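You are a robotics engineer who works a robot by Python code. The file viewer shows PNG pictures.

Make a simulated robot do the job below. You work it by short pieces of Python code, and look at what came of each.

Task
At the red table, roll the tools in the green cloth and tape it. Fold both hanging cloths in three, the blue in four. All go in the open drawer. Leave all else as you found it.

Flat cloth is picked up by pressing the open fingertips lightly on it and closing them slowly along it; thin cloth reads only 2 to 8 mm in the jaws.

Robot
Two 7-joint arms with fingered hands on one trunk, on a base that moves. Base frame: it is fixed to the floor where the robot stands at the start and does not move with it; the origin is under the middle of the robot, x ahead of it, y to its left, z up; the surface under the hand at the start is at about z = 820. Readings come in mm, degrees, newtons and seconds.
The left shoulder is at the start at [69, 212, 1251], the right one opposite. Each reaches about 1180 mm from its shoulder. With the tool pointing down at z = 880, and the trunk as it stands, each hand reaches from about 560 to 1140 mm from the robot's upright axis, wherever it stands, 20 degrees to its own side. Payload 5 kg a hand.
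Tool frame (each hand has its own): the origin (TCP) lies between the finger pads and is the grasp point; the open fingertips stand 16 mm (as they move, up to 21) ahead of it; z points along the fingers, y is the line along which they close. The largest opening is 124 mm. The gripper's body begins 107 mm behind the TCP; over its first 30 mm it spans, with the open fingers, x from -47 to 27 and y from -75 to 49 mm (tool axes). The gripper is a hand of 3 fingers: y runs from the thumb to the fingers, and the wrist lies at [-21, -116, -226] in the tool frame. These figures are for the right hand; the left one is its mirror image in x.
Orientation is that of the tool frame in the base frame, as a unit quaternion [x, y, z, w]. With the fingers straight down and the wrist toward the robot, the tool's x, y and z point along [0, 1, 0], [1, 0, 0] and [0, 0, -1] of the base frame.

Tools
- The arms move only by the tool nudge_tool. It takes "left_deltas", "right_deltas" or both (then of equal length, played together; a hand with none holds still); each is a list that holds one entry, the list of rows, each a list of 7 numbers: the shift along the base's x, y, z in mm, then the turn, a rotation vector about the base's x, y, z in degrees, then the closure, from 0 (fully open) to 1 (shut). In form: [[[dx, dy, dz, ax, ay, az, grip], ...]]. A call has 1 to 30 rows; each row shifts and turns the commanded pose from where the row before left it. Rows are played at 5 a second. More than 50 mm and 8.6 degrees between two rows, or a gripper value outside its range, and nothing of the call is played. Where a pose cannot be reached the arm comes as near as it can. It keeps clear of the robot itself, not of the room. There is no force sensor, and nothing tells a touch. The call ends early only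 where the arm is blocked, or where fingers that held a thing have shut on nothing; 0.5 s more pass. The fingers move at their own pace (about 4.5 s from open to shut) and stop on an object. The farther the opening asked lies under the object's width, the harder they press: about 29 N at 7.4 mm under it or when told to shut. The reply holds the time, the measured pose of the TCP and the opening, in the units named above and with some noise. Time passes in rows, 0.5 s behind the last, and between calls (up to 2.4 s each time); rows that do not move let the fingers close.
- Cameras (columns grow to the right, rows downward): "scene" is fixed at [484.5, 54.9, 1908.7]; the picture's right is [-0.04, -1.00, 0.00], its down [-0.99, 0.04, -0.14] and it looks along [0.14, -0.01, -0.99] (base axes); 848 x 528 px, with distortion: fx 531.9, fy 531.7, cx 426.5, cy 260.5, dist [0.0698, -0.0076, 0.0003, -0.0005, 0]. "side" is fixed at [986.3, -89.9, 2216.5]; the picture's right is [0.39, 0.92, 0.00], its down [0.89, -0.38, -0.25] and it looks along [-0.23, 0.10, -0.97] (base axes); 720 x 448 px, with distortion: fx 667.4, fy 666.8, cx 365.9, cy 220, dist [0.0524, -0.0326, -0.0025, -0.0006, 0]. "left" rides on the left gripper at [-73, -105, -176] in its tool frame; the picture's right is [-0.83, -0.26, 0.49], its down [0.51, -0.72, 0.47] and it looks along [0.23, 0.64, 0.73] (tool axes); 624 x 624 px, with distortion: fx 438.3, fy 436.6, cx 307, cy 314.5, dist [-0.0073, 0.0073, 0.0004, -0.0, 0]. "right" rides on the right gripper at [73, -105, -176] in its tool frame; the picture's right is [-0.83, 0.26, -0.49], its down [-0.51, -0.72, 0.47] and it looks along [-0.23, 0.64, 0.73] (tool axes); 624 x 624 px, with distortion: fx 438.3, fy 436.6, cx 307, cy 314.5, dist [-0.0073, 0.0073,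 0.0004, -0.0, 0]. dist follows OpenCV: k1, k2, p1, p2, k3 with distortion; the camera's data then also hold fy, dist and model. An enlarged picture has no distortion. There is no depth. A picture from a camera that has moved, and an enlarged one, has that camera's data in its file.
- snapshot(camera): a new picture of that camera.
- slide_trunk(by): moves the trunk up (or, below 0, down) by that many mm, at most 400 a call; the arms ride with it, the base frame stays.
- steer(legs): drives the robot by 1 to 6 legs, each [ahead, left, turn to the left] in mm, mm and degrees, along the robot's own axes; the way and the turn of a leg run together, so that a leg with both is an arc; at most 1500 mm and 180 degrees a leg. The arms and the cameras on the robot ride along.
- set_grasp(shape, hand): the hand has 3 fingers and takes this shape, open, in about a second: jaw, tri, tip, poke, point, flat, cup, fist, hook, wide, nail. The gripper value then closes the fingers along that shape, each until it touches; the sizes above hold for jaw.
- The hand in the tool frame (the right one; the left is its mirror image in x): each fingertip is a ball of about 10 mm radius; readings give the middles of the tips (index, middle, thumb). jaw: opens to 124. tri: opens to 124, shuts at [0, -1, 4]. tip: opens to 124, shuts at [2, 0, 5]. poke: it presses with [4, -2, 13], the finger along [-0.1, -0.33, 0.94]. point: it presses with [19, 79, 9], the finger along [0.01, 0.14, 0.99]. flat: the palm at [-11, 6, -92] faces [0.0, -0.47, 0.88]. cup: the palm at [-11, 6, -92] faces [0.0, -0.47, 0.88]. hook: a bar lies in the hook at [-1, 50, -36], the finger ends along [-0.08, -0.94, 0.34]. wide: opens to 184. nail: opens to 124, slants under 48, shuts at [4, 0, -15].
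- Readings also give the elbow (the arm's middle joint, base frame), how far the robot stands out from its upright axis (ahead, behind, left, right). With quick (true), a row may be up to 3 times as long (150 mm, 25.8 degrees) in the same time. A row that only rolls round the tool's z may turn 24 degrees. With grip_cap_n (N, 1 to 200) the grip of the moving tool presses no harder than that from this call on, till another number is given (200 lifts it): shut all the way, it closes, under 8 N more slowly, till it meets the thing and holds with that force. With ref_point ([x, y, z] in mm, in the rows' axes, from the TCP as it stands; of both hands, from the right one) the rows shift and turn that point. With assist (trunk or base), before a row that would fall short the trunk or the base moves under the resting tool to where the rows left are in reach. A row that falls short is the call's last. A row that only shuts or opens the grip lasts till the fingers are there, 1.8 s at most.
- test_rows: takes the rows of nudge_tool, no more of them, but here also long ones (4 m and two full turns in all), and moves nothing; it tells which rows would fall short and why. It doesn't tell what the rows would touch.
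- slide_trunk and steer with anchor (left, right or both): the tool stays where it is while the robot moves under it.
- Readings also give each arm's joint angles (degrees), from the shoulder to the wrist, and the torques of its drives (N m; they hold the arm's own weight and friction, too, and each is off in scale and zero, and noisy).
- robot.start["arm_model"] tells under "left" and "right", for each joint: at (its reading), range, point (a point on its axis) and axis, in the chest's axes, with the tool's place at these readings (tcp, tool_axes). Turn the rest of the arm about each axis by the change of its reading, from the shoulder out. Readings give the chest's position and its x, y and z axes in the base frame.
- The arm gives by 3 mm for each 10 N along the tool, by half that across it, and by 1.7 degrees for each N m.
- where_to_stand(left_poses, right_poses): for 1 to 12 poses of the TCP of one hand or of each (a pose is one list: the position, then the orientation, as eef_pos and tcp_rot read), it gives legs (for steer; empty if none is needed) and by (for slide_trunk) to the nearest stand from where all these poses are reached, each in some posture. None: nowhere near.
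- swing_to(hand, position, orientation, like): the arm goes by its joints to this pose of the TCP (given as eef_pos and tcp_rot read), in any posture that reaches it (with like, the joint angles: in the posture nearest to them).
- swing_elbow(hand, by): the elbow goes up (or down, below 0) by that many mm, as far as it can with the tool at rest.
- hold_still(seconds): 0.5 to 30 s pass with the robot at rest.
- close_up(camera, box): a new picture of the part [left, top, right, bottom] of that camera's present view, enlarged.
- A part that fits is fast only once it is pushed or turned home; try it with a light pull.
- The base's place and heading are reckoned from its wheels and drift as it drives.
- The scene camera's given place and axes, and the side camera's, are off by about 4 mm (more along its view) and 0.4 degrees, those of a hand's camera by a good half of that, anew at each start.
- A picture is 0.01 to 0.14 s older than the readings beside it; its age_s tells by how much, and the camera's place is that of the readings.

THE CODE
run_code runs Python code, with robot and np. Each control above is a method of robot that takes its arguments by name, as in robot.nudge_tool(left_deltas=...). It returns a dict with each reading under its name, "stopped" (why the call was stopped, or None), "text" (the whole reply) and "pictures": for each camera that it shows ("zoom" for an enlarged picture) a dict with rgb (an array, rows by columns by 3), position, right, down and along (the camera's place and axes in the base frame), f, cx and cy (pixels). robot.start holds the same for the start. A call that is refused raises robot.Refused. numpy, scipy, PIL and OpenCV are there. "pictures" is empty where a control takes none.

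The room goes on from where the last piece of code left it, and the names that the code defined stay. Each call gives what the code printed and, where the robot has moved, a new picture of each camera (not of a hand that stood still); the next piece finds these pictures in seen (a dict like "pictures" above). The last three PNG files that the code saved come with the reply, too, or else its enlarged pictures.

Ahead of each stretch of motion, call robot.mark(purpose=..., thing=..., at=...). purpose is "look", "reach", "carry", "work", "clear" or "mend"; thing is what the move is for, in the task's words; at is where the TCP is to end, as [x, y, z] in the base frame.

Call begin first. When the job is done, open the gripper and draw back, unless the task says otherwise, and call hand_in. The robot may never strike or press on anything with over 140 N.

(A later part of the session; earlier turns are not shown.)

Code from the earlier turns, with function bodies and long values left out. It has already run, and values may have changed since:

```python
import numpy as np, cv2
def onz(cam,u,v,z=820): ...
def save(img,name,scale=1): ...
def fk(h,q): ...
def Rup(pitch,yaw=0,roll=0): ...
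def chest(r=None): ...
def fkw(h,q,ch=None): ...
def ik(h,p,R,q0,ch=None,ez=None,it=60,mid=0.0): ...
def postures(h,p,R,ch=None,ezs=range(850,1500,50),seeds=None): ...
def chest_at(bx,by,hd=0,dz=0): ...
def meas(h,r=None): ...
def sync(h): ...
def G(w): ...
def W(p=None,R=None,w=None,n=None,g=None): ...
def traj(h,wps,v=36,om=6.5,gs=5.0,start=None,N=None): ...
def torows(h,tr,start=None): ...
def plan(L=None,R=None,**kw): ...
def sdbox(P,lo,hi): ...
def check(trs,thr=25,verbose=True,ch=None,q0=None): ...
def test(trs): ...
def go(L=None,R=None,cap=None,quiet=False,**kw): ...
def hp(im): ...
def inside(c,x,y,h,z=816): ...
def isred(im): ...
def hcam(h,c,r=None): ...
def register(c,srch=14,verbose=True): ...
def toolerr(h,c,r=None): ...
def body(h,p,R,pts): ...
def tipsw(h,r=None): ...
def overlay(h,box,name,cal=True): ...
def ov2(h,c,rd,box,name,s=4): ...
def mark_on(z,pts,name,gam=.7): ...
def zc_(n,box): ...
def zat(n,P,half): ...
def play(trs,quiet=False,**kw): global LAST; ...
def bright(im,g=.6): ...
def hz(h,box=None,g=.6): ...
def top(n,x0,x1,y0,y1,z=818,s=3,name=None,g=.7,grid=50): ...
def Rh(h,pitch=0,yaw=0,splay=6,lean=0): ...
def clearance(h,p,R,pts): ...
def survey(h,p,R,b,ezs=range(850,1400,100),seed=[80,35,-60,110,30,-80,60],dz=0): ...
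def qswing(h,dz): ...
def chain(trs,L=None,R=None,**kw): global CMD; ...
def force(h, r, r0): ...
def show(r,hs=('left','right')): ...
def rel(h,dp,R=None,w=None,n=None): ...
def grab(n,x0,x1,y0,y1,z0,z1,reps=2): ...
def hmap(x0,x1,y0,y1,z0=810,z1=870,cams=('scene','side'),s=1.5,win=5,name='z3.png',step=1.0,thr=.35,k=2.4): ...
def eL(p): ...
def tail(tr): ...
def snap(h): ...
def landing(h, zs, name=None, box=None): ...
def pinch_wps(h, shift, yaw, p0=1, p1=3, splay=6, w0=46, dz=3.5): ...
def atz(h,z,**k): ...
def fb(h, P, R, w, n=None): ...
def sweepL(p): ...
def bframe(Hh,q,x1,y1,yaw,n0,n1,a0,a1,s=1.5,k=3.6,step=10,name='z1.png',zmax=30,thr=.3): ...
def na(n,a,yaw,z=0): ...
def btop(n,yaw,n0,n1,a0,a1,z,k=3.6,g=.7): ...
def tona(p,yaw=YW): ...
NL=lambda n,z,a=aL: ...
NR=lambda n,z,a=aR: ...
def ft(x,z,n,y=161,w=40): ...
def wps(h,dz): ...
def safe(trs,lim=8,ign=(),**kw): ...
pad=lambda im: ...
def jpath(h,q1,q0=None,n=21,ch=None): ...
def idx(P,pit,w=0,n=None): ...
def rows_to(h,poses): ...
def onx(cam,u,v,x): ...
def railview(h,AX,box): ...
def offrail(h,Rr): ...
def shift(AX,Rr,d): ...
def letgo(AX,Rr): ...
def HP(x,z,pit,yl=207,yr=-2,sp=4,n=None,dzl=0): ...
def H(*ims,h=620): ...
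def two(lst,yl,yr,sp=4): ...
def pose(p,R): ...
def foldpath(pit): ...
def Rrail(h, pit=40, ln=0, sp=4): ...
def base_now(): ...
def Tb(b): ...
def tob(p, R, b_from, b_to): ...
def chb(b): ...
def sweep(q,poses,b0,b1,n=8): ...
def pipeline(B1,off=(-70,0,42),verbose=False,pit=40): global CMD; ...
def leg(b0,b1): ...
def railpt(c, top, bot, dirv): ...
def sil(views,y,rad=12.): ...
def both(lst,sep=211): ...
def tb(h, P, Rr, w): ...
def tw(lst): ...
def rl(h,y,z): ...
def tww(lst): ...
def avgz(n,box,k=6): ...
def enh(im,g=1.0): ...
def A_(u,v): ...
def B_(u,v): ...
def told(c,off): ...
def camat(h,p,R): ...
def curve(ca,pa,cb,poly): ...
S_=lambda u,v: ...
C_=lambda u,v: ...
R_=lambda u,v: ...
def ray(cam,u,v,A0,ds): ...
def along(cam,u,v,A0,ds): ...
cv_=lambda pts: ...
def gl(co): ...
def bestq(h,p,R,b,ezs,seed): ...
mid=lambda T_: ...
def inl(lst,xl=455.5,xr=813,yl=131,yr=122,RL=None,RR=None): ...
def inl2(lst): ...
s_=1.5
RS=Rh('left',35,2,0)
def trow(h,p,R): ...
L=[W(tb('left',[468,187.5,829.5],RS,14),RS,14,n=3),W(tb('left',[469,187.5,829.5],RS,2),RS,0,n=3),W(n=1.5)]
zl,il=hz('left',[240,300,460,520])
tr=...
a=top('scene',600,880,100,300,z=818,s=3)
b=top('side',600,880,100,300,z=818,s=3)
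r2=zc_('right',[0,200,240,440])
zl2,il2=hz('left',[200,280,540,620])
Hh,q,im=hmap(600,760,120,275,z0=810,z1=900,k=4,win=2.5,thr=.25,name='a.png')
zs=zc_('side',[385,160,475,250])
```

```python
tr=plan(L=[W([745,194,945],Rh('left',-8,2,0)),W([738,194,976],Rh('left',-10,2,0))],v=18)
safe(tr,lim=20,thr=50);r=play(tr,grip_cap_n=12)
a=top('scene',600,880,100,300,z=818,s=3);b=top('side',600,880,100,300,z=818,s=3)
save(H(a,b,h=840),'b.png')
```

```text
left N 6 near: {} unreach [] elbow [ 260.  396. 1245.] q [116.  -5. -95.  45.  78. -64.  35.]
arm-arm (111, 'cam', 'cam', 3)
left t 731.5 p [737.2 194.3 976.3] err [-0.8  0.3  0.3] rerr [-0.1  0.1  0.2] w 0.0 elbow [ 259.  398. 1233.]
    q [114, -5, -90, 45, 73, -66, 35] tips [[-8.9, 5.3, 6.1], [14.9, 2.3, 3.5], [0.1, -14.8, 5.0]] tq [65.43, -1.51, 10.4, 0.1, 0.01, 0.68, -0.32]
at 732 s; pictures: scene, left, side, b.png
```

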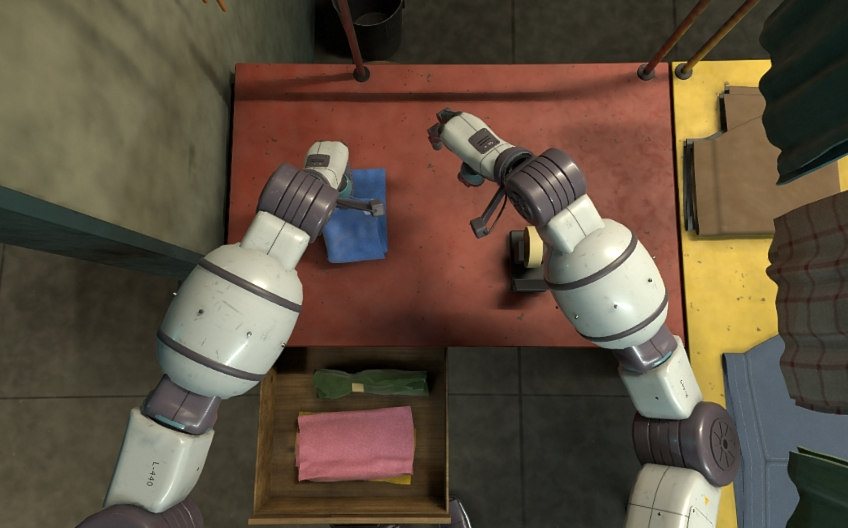

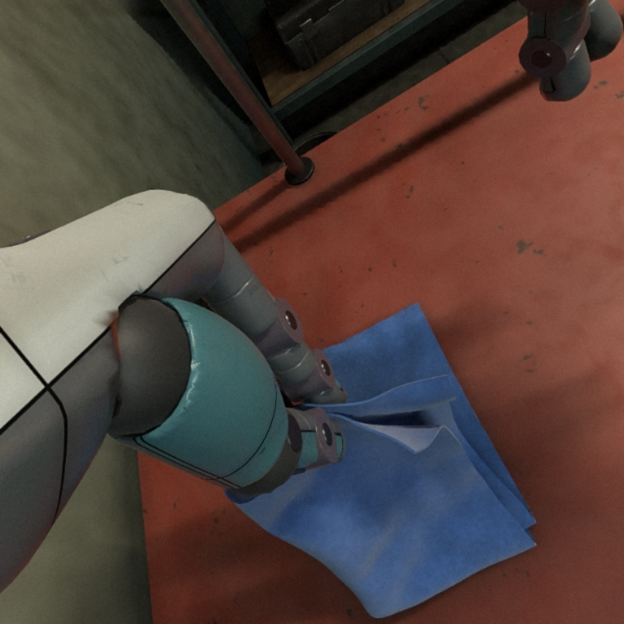

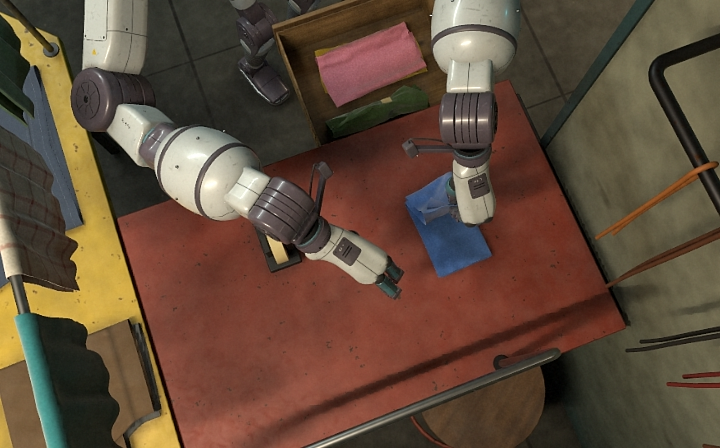

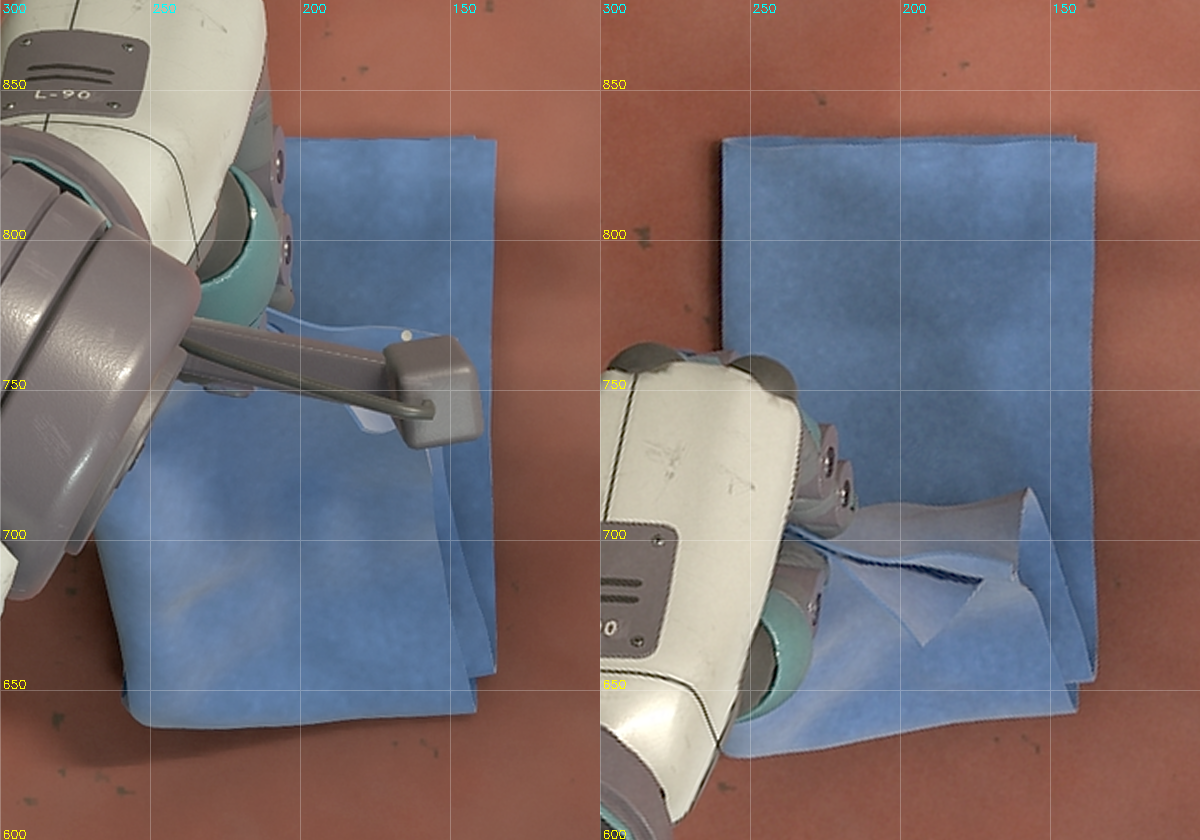

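```python
def tst(h,tr):
    t=robot.test_rows(**{h+'_deltas':[torows(h,tr[h])]})['text'];print(t[:330].split('fingertips')[0])
for pe,le in ((-3,0),(0,6),(3,0),(5,0)):
    tr=plan(L=[W([772,194,945],Rh('left',-8+(pe+8)*.3,2,0,le*.3)),W([796,194,905],Rh('left',-8+(pe+8)*.7,2,0,le*.7)),W([810,194,868],Rh('left',pe,2,0,le)),W([813,194,843],Rh('left',pe,2,0,le))],v=20)
    print(pe,le,end=' ');tst('left',tr)
```

```text
-3 0 left hand would fall short: row 7, 8, 9, 10 (row 7: joint 2 at its end (1 is at the shoulder); short by 10.0 mm and 1.0 degrees; the last pose is in reach with the trunk moved by -50.0 mm; with assist the robot looks for a place from which the rows are in reach)
left 
0 6 left hand would fall short: row 9, 10 (row 9: the arm is stretched; short by 4.0 mm and 0.0 degrees; the last pose is in reach with the trunk moved by -50.0 mm; with assist the robot looks for a place from which the rows are in reach)
left 
3 0 every row is in reach
left 
5 0 every row is in reach
left
at 732 s; pictures: scene, side
```

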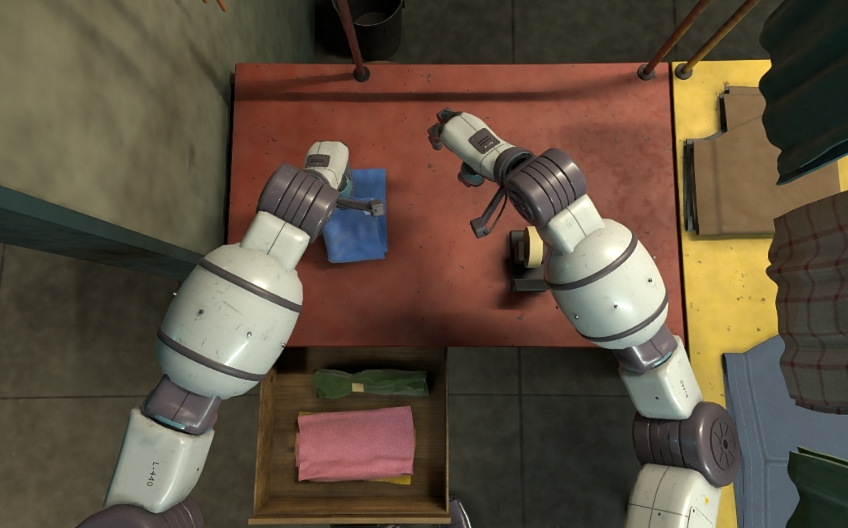

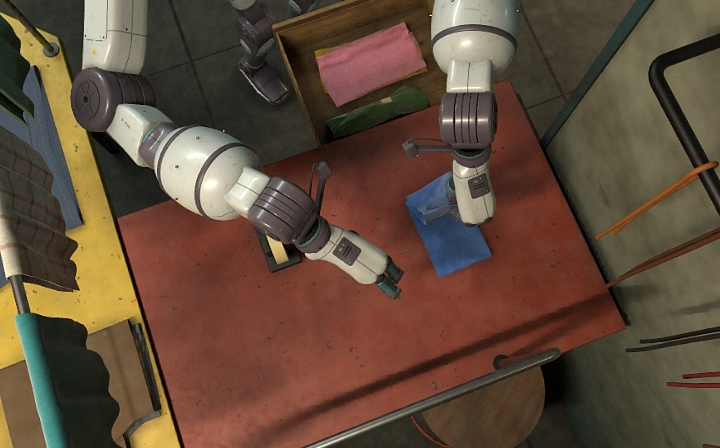

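```python
tr=plan(L=[W([772,193,945],Rh('left',-4,2,0)),W([796,193,905],Rh('left',1,2,0)),W([810,193,866],Rh('left',4,2,0))],v=20)
safe(tr,lim=20,thr=50);r=play(tr,grip_cap_n=12)
a=top('scene',600,880,100,300,z=818,s=3);b=top('side',600,880,100,300,z=818,s=3)
save(H(a,b,h=840),'b.png')
r2=zc_('right',[0,240,200,440]);zl2,il2=hz('left',[200,280,540,620])
save(H(il2,bright(r2['rgb'],.6),h=624),'a.png')
```

```text
left N 9 near: {} unreach [] elbow [ 260.  333. 1163.] q [105. -13. -94.  28.  64. -43.  34.]
arm-arm (112, 'cam', 'cam', 0)
left t 734.1 p [808.8 193.3 866.1] err [-1.2  0.3  0.1] rerr [-0.1  0.1  0.1] w 0.0 elbow [ 260.  335. 1163.]
    q [105, -12, -94, 29, 64, -44, 34] tips [[-8.9, 5.3, 6.1], [14.9, 2.3, 3.5], [-0.7, -12.0, 4.9]] tq [64.82, -3.86, 7.15, 1.01, -0.03, 0.94, -0.29]
at 734 s; pictures: scene, left, side, b.png, a.png
```

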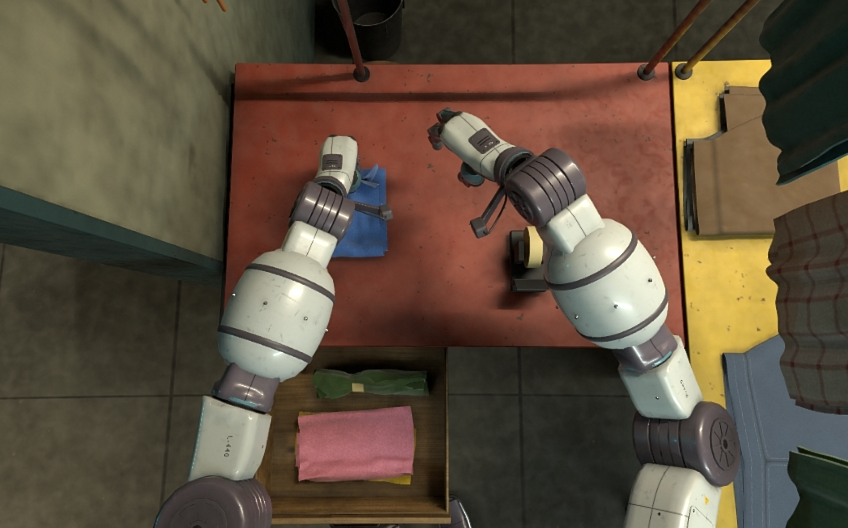

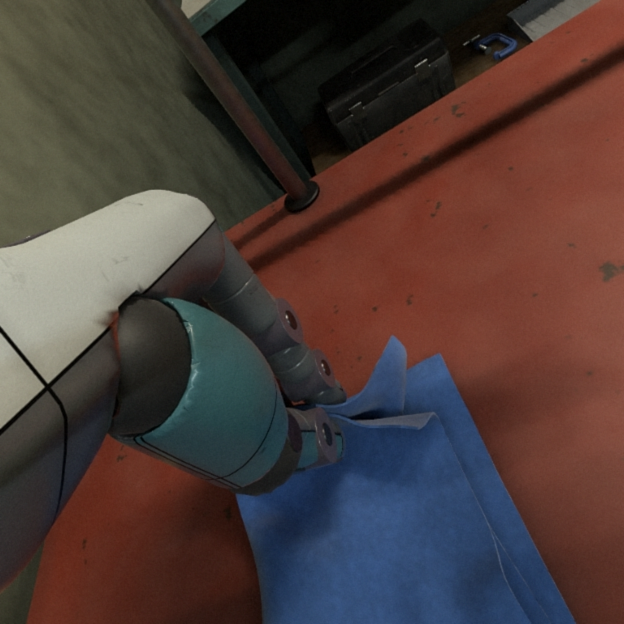

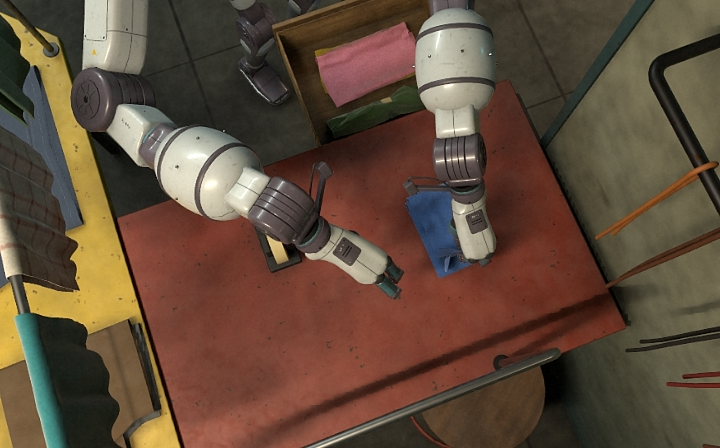

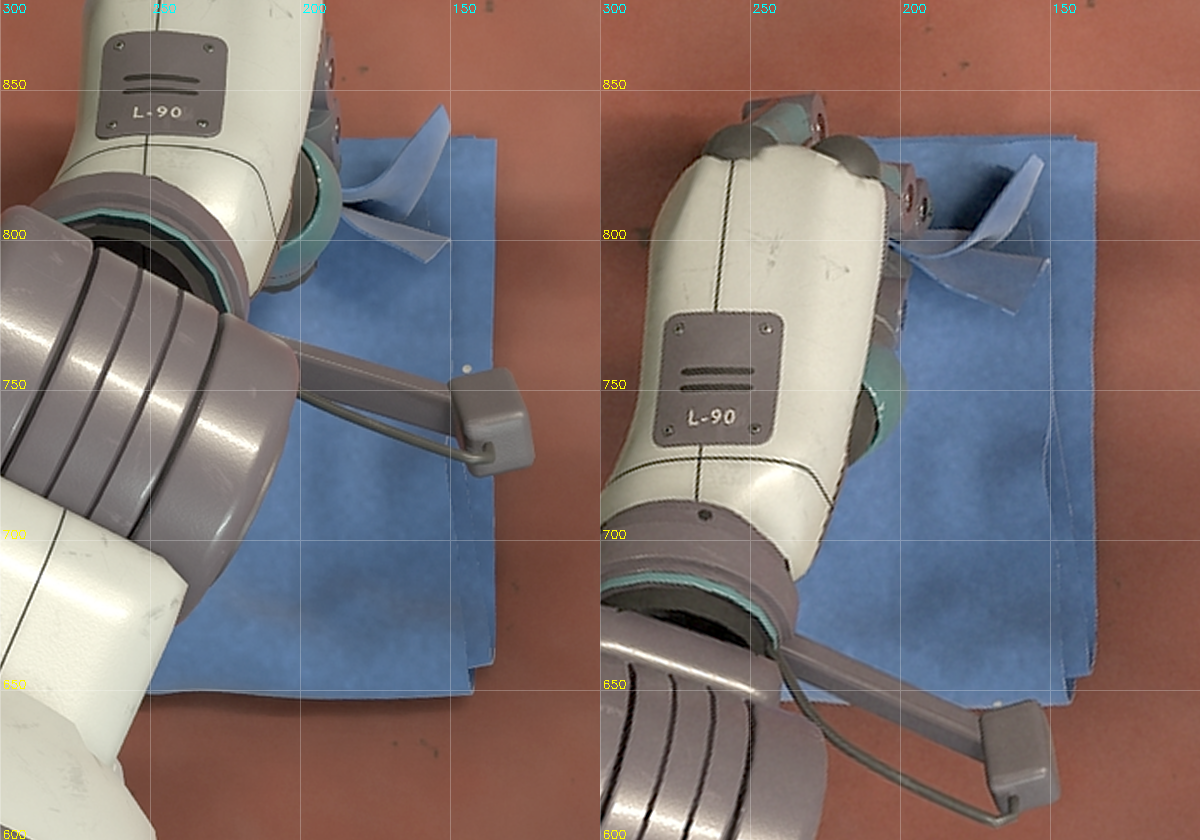

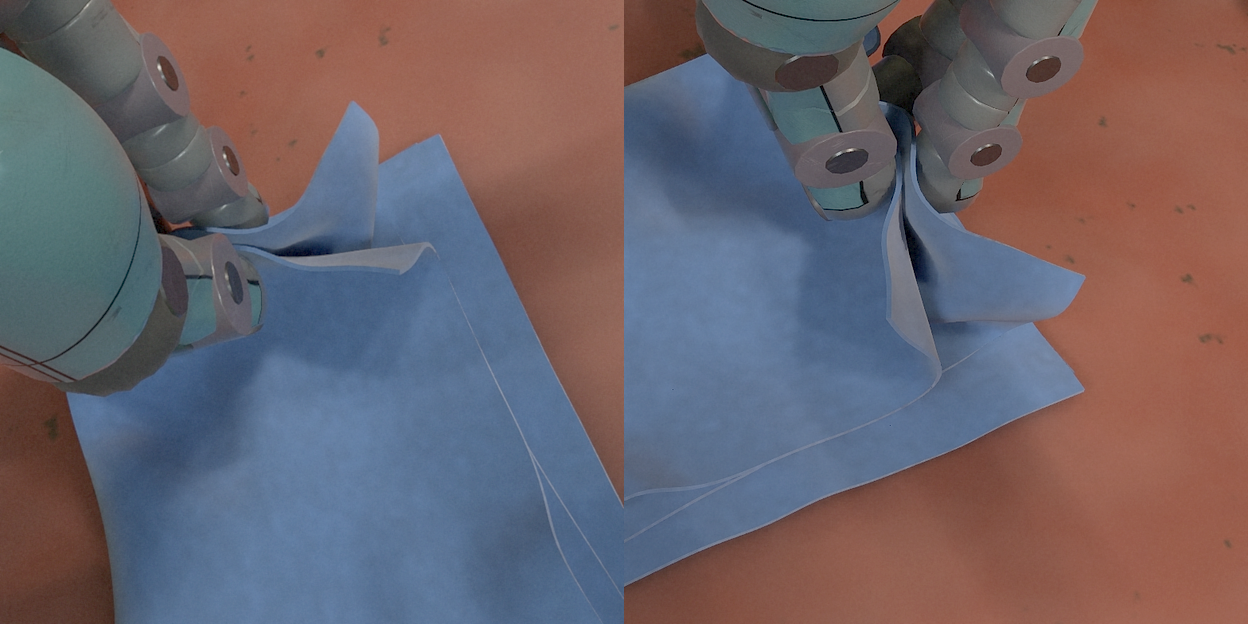

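```python
tr=plan(L=[W([813,183,860],Rh('left',4,2,0),n=2),W([815,182,844],Rh('left',5,2,0),n=2.5)],v=20)
safe(tr,lim=20,thr=50);r=play(tr,grip_cap_n=12)
robot.mark(purpose='clear',thing='blue cloth',at=[850,185,890])
tr=plan(L=[W(w=0.1,n=1),W([829,182,845],Rh('left',9,2,0),w=26,n=5.5),W([852,182,851],Rh('left',16,2,0),w=28,n=3),W([845,186,900],Rh('left',14,2,0),w=34,n=3)],v=20)
safe(tr,lim=20,thr=50);tst('left',tr);r=play(tr,grip_cap_n=12)
r2=zc_('right',[0,240,200,440]);zl2,il2=hz('left',[200,280,540,620])
save(H(il2,bright(r2['rgb'],.6),h=624),'a.png')
```

```text
left N 5 near: {} unreach [] elbow [ 258.  301. 1150.] q [103. -16. -94.  22.  64. -40.  32.]
arm-arm (118, 'cam', 'thumb', 1)
left t 736.2 p [813.9 181.2 844.1] err [-1.1 -0.8  0.1] rerr [-0.1  0.1  0. ] w 0.0 elbow [ 258.  304. 1149.]
    q [103, -16, -93, 23, 64, -41, 32] tips [[-8.9, 5.3, 6.1], [14.9, 2.3, 3.5], [-0.7, -12.0, 4.9]] tq [63.11, -5.57, 5.9, 0.77, -0.01, 0.85, -0.23]
left N 13 near: {} unreach [] elbow [ 261.  331. 1171.] q [106. -13. -97.  29.  56. -36.  43.]
arm-arm (115, 'cam', 'fing', 12)
every row is in reach
left 
left t 739.3 p [844.4 186.2 900. ] err [-0.6  0.2  0. ] rerr [ 0.1 -0.3  0.2] w 33.5 elbow [ 261.  334. 1168.]
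    q [106, -12, -95, 30, 54, -36, 44] tips [[-8.8, 26.3, 5.0], [15.8, 27.7, 5.7], [1.6, -26.6, 3.4]] tq [63.9, -5.21, 7.92, 0.04, -0.04, 0.96, -0.3]
at 739 s; pictures: scene, left, side, a.png
```

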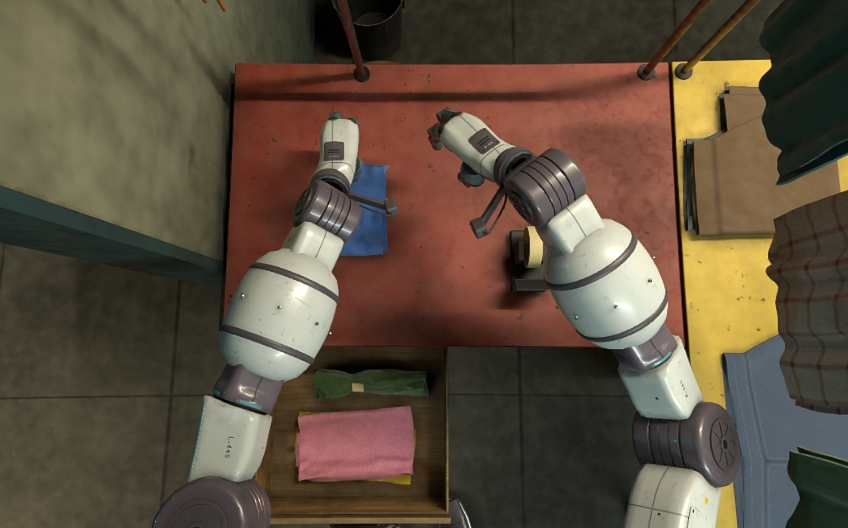

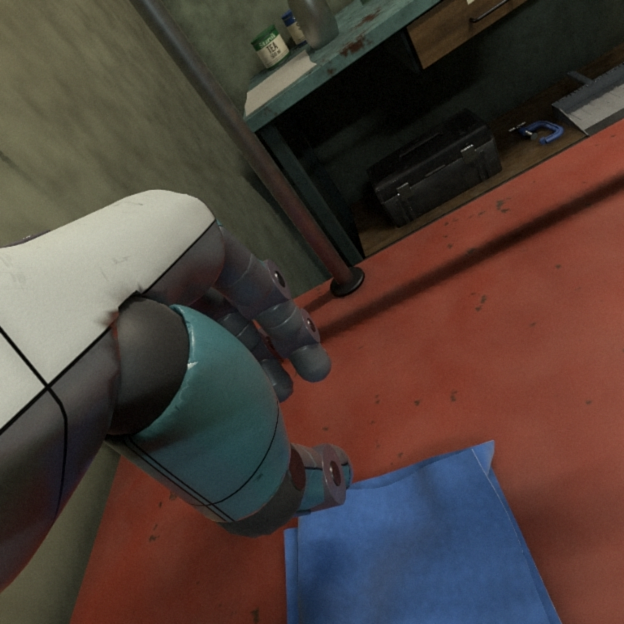

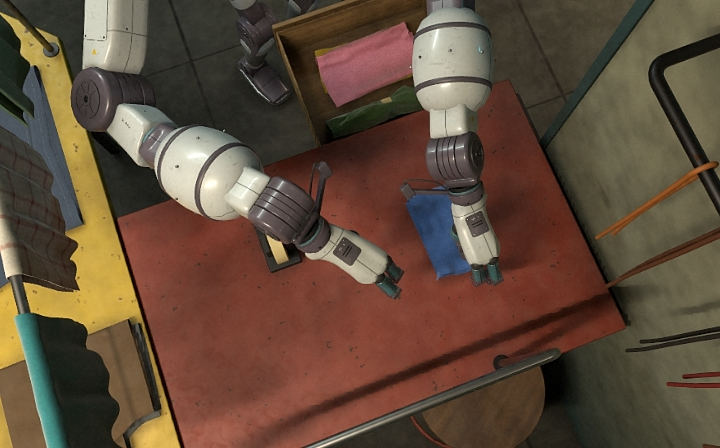

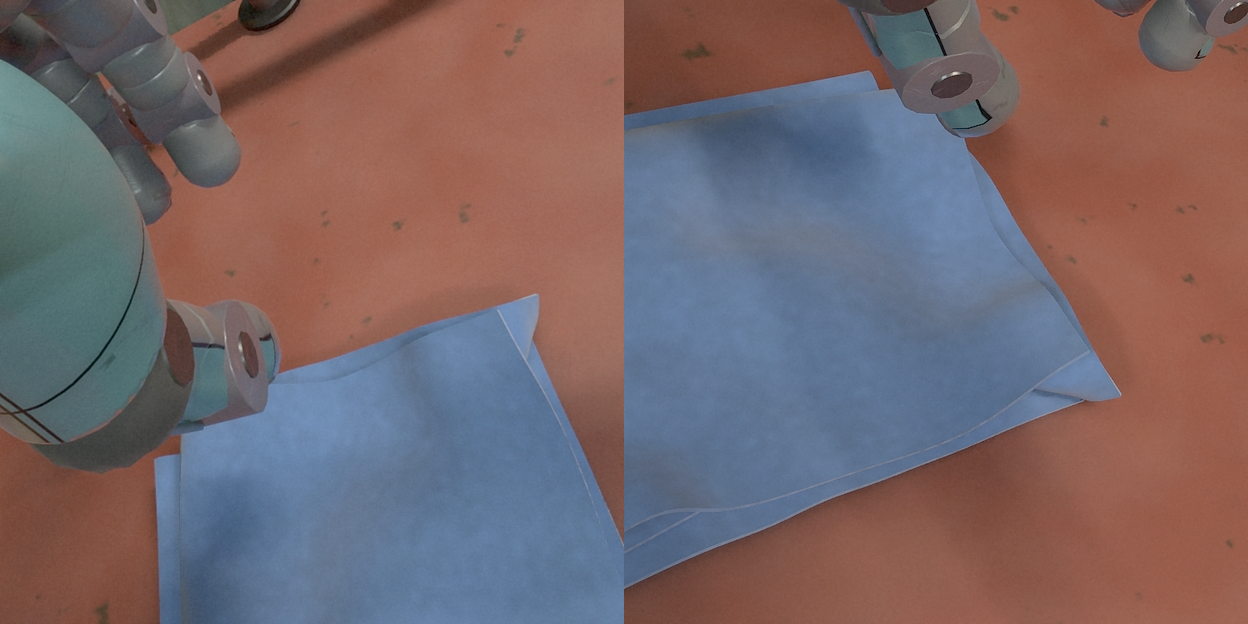

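```python
robot.mark(purpose='reach',thing='blue cloth: folded packet',at=[668,188,835])
RP=Rh('left',7,2,0)
tr=plan(L=[W([740,188,895],Rh('left',10,2,0),w=42),W([668,188,868],RP,w=46)],v=30)
safe(tr,lim=20,thr=50);r=play(tr,grip_cap_n=12)
a=top('scene',600,880,100,300,z=820,s=3);b=top('side',600,880,100,300,z=820,s=3)
save(H(a,b,h=840),'b.png')
z1,im=landing('left',820,box=[200,260,500,560]);save(im,'a.png',1.3);print(tipsw('left'))
Hh,q,im=hmap(690,860,115,280,z0=810,z1=860,k=4,win=2.5,thr=.25,name='c.png')
```

```text
left N 8 near: {} unreach [] elbow [ 217.  508. 1175.] q [107.   9. -99.  78.  42. -55.  69.]
arm-arm (120, 'cam', 'thumb', 0)
left t 741.3 p [666.8 187.6 869. ] err [-1.2 -0.4  1. ] rerr [-0.  -0.2  0. ] w 45.5 elbow [ 213.  509. 1160.]
    q [105, 9, -96, 78, 40, -56, 67] tips [[-9.1, 32.1, 5.6], [16.2, 32.1, 5.4], [-0.2, -32.4, 2.6]] tq [60.1, -2.58, 14.12, 2.1, -0.56, 0.46, -0.31]
[[699.65078791 179.65583625 867.48474554]
 [698.73072317 204.93926684 867.66256104]
 [635.01056601 186.26925162 862.35011313]]
at 741 s; pictures: scene, left, side, b.png, a.png, c.png
```

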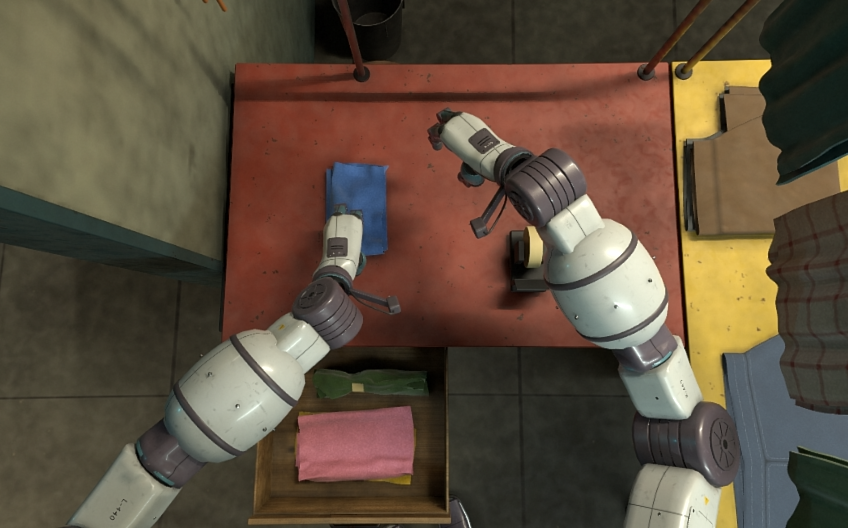

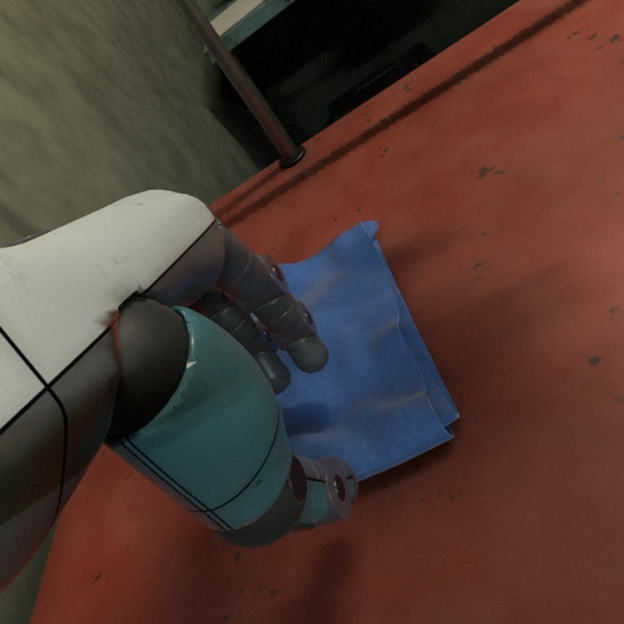

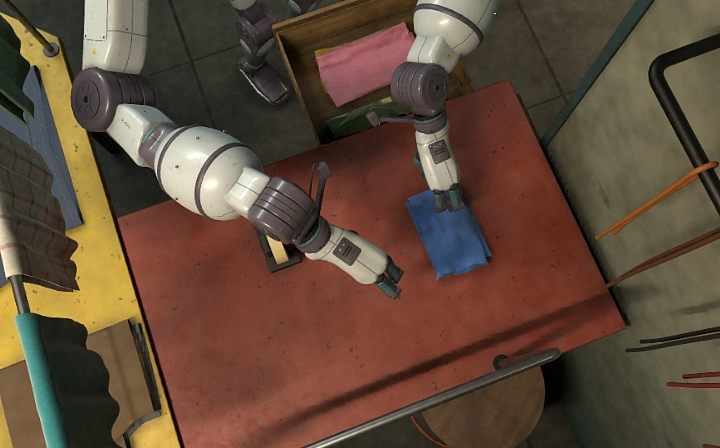

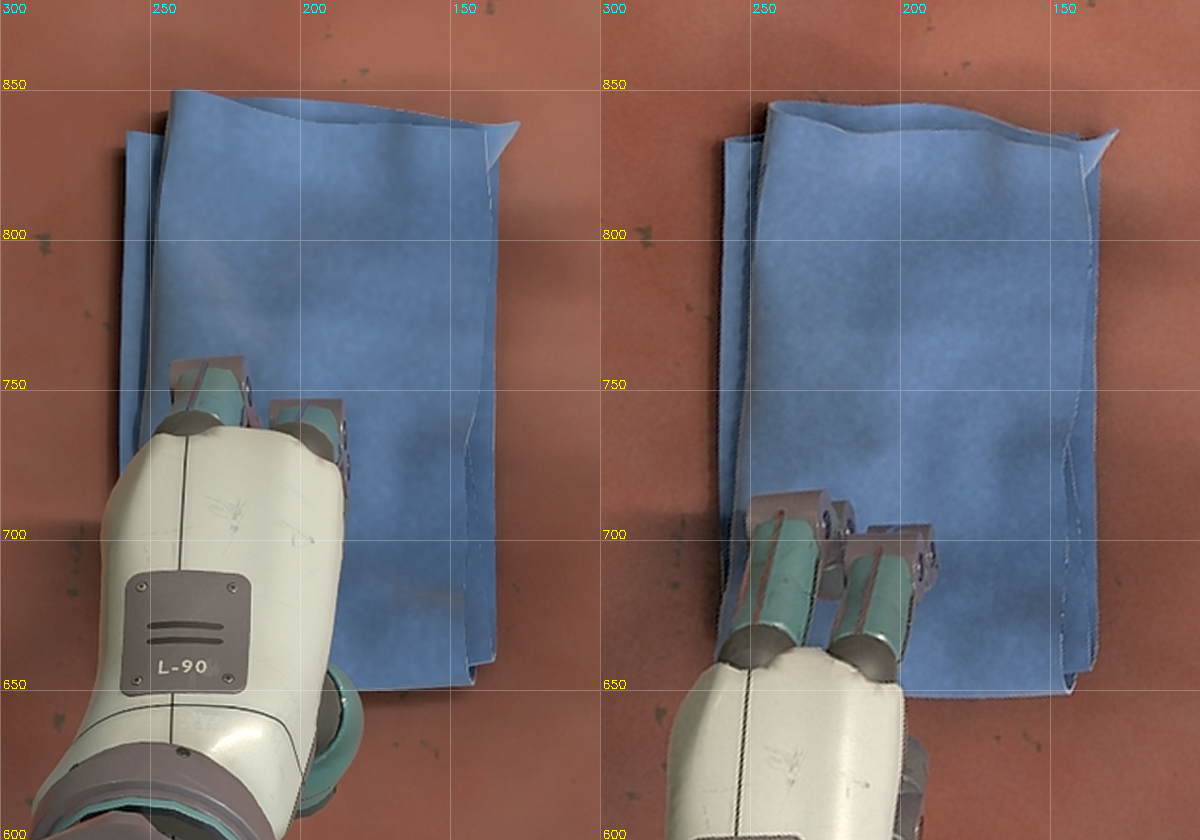

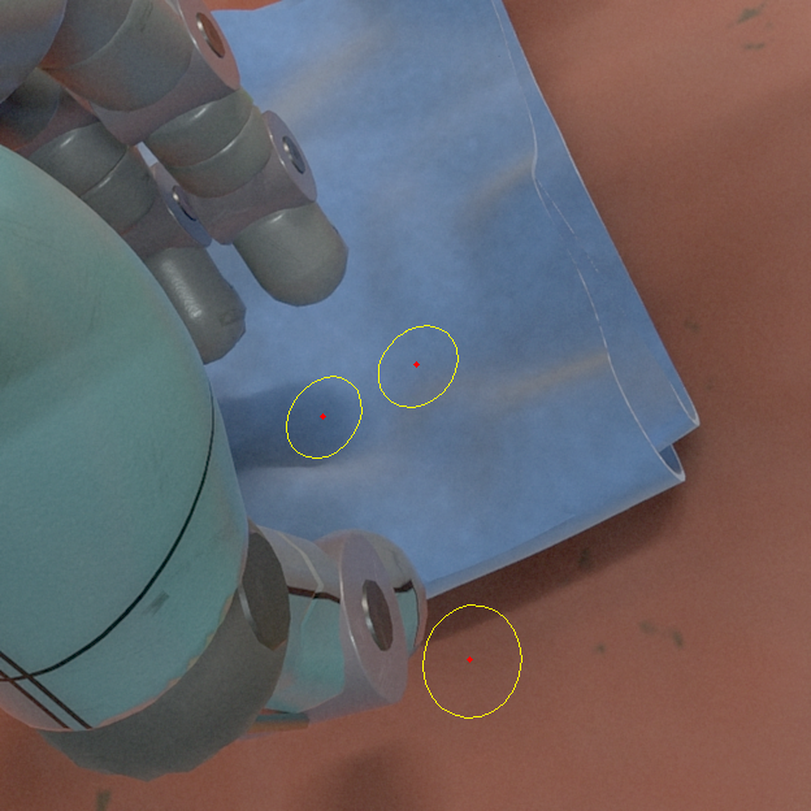

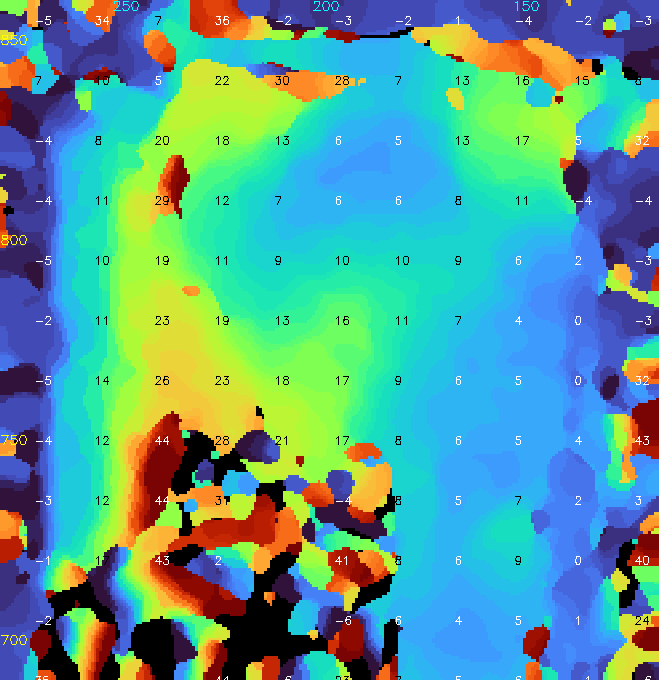

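```python
for uv in ((432,596),(560,540),(685,480),(698,425)):print([onz(z1,uv[0]/1.3,uv[1]/1.3,zz).round(1).tolist() for zz in (819,823)])
xf=onz(z1,432/1.3,596/1.3,820)[0]
p=tb('left',[xf-12.5,192,826.5],RP,46);print(p)
tr=plan(L=[W(p+[0,0,10],RP,w=46,n=3),W(p,RP,w=46,n=2.5)],v=30)
safe(tr,lim=20,thr=50,ign=('table',));r=play(tr,grip_cap_n=12)
zl2,il2=hz('left',[220,290,480,550]);save(il2,'a.png');print(tipsw('left'))
```

```text
[[649.7, 190.8, 819.0], [647.8, 189.3, 823.0]]
[[649.6, 162.6, 819.0], [647.7, 161.7, 823.0]]
[[650.4, 136.4, 819.0], [648.5, 136.0, 823.0]]
[[659.3, 129.9, 819.0], [657.1, 129.5, 823.0]]
[670.31337993 193.17281864 834.25328462]
left N 6 near: {} unreach [] elbow [ 211.  504. 1142.] q [103.   9. -97.  75.  39. -54.  67.]
arm-arm (171, 'cam', 'cam', 0)
left t 742.9 p [670.  192.6 834.5] err [-0.3 -0.6  0.2] rerr [ 0.1 -0.1  0. ] w 45.5 elbow [ 211.  504. 1143.]
    q [103, 9, -98, 76, 39, -54, 68] tips [[-9.1, 32.1, 5.6], [16.2, 32.1, 5.4], [-0.2, -32.4, 2.6]] tq [58.9, -2.44, 14.06, 2.27, -0.58, 0.52, -0.25]
[[702.84769689 184.66611436 832.86835434]
 [701.92369498 209.94878497 833.11892829]
 [638.19182522 191.28184425 827.93779896]]
at 743 s; pictures: scene, left, side, a.png
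```

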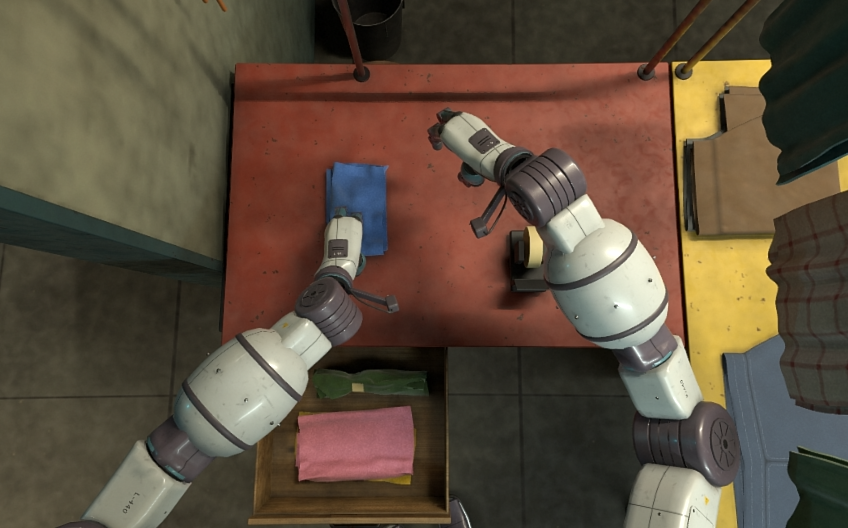

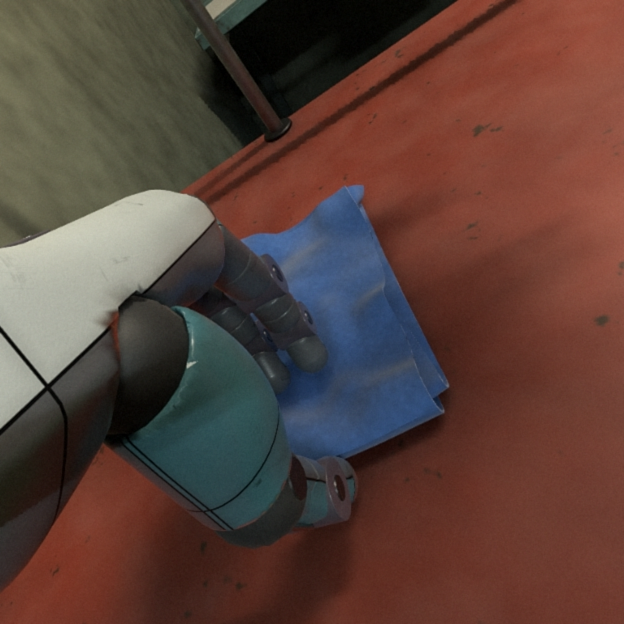

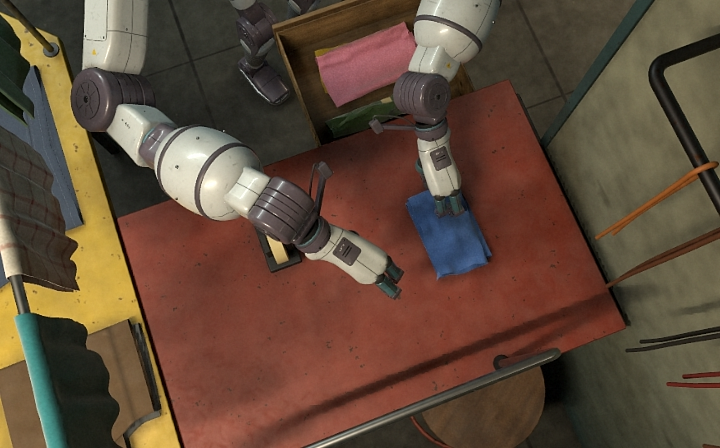

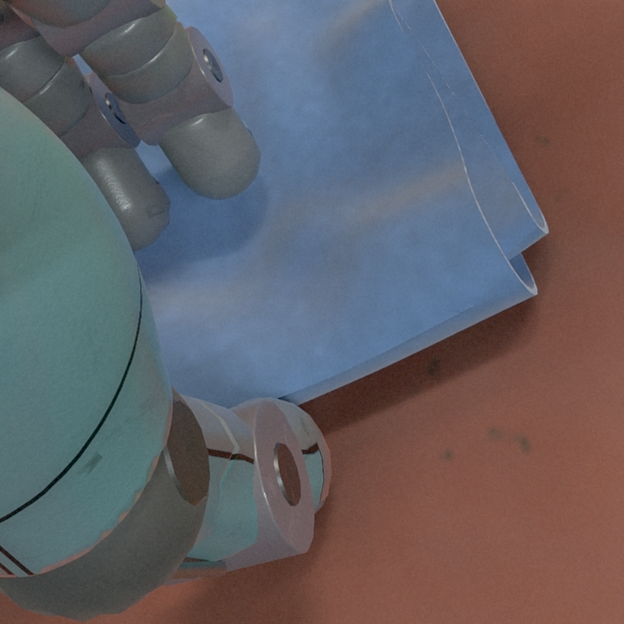

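```python
RP=Rh('left',5.5,2,0)
tr=plan(L=[W([670.5,193,830],RP,w=46,n=2),W(n=1)]);r=play(tr,grip_cap_n=12)
zl2,il2=hz('left',[220,290,480,550]);save(il2,'a.png');print(tipsw('left'))
```

```text
left t 743.7 p [669.6 193.2 833.4] err [-0.9  0.2  3.4] rerr [0.1 0.2 0. ] w 44.7 elbow [ 214.  500. 1145.]
    q [104, 8, -97, 74, 42, -54, 65] tips [[-9.1, 32.1, 5.6], [16.2, 32.1, 5.4], [-0.1, -32.8, 4.4]] tq [54.21, -3.54, 11.52, 1.58, 0.0, 0.31, -0.37]
[[702.38420178 185.2595838  830.8065651 ]
 [701.46920902 210.54278795 831.03542348]
 [637.37658969 191.96630778 825.96092536]]
at 744 s; pictures: scene, side, a.png
```

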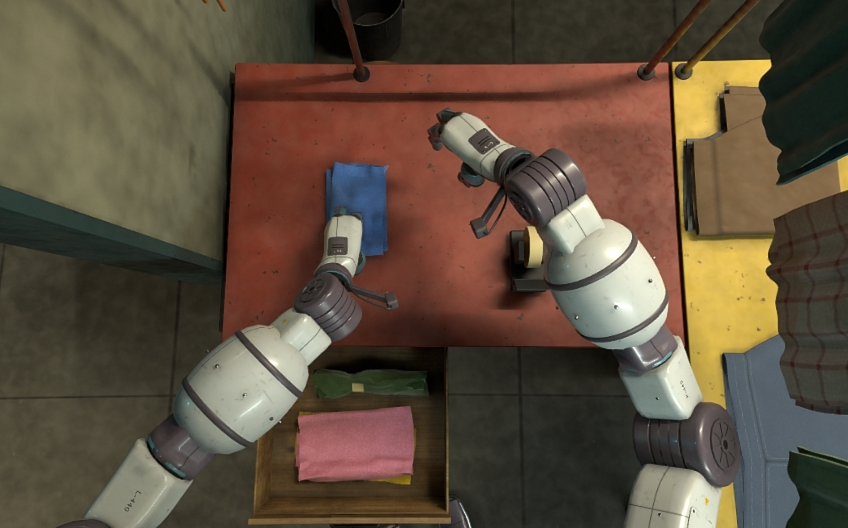

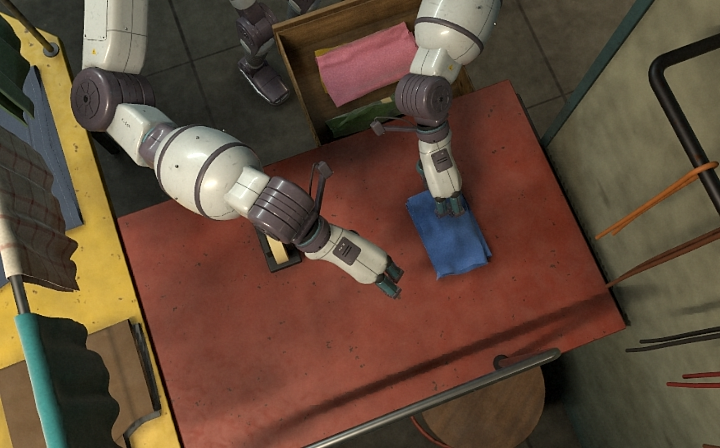

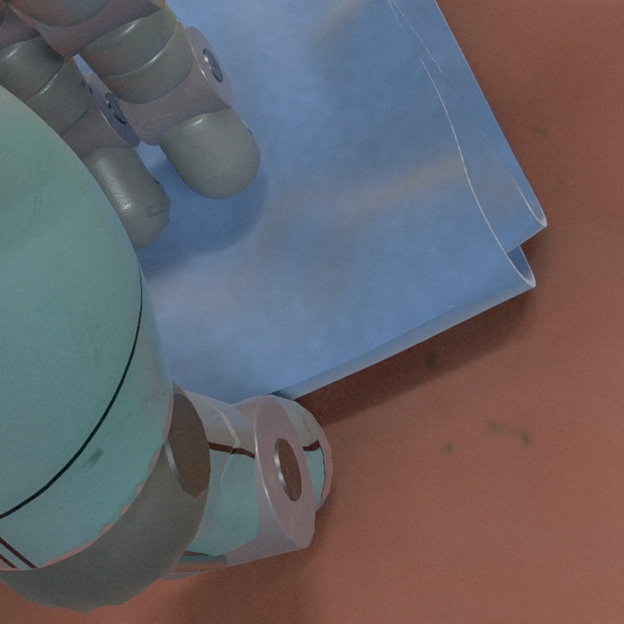

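```python
RP=Rh('left',2,2,0)
tr=plan(L=[W([670.5,193,830.5],RP,w=45,n=1.5),W([673,193,830],Rh('left',3,2,0),w=0,n=10),W(n=2)]);r=play(tr,grip_cap_n=12)
zl2,il2=hz('left',[220,290,480,550]);r2=zc_('side',[385,165,485,265]);save(H(il2,bright(r2['rgb'],.6)[:,100:620],h=624),'a.png');print(tipsw('left'))
```

```text
left t 746.9 p [671.7 192.6 831.6] err [-1.3 -0.4  1.6] rerr [0. 0. 0.] w 11.7 elbow [ 217.  493. 1145.]
    q [104, 7, -97, 72, 45, -55, 62] tips [[-8.1, 12.2, 3.5], [15.6, 13.6, 3.9], [-0.9, -8.6, 1.1]] tq [57.27, -1.78, 12.4, 1.93, -0.14, 0.32, -0.35]
[[684.34532114 184.94408605 828.73943451]
 [684.92476338 208.67961376 828.42483783]
 [663.20653229 191.3994426  830.05091376]]
at 747 s; pictures: scene, left, side, a.png
```

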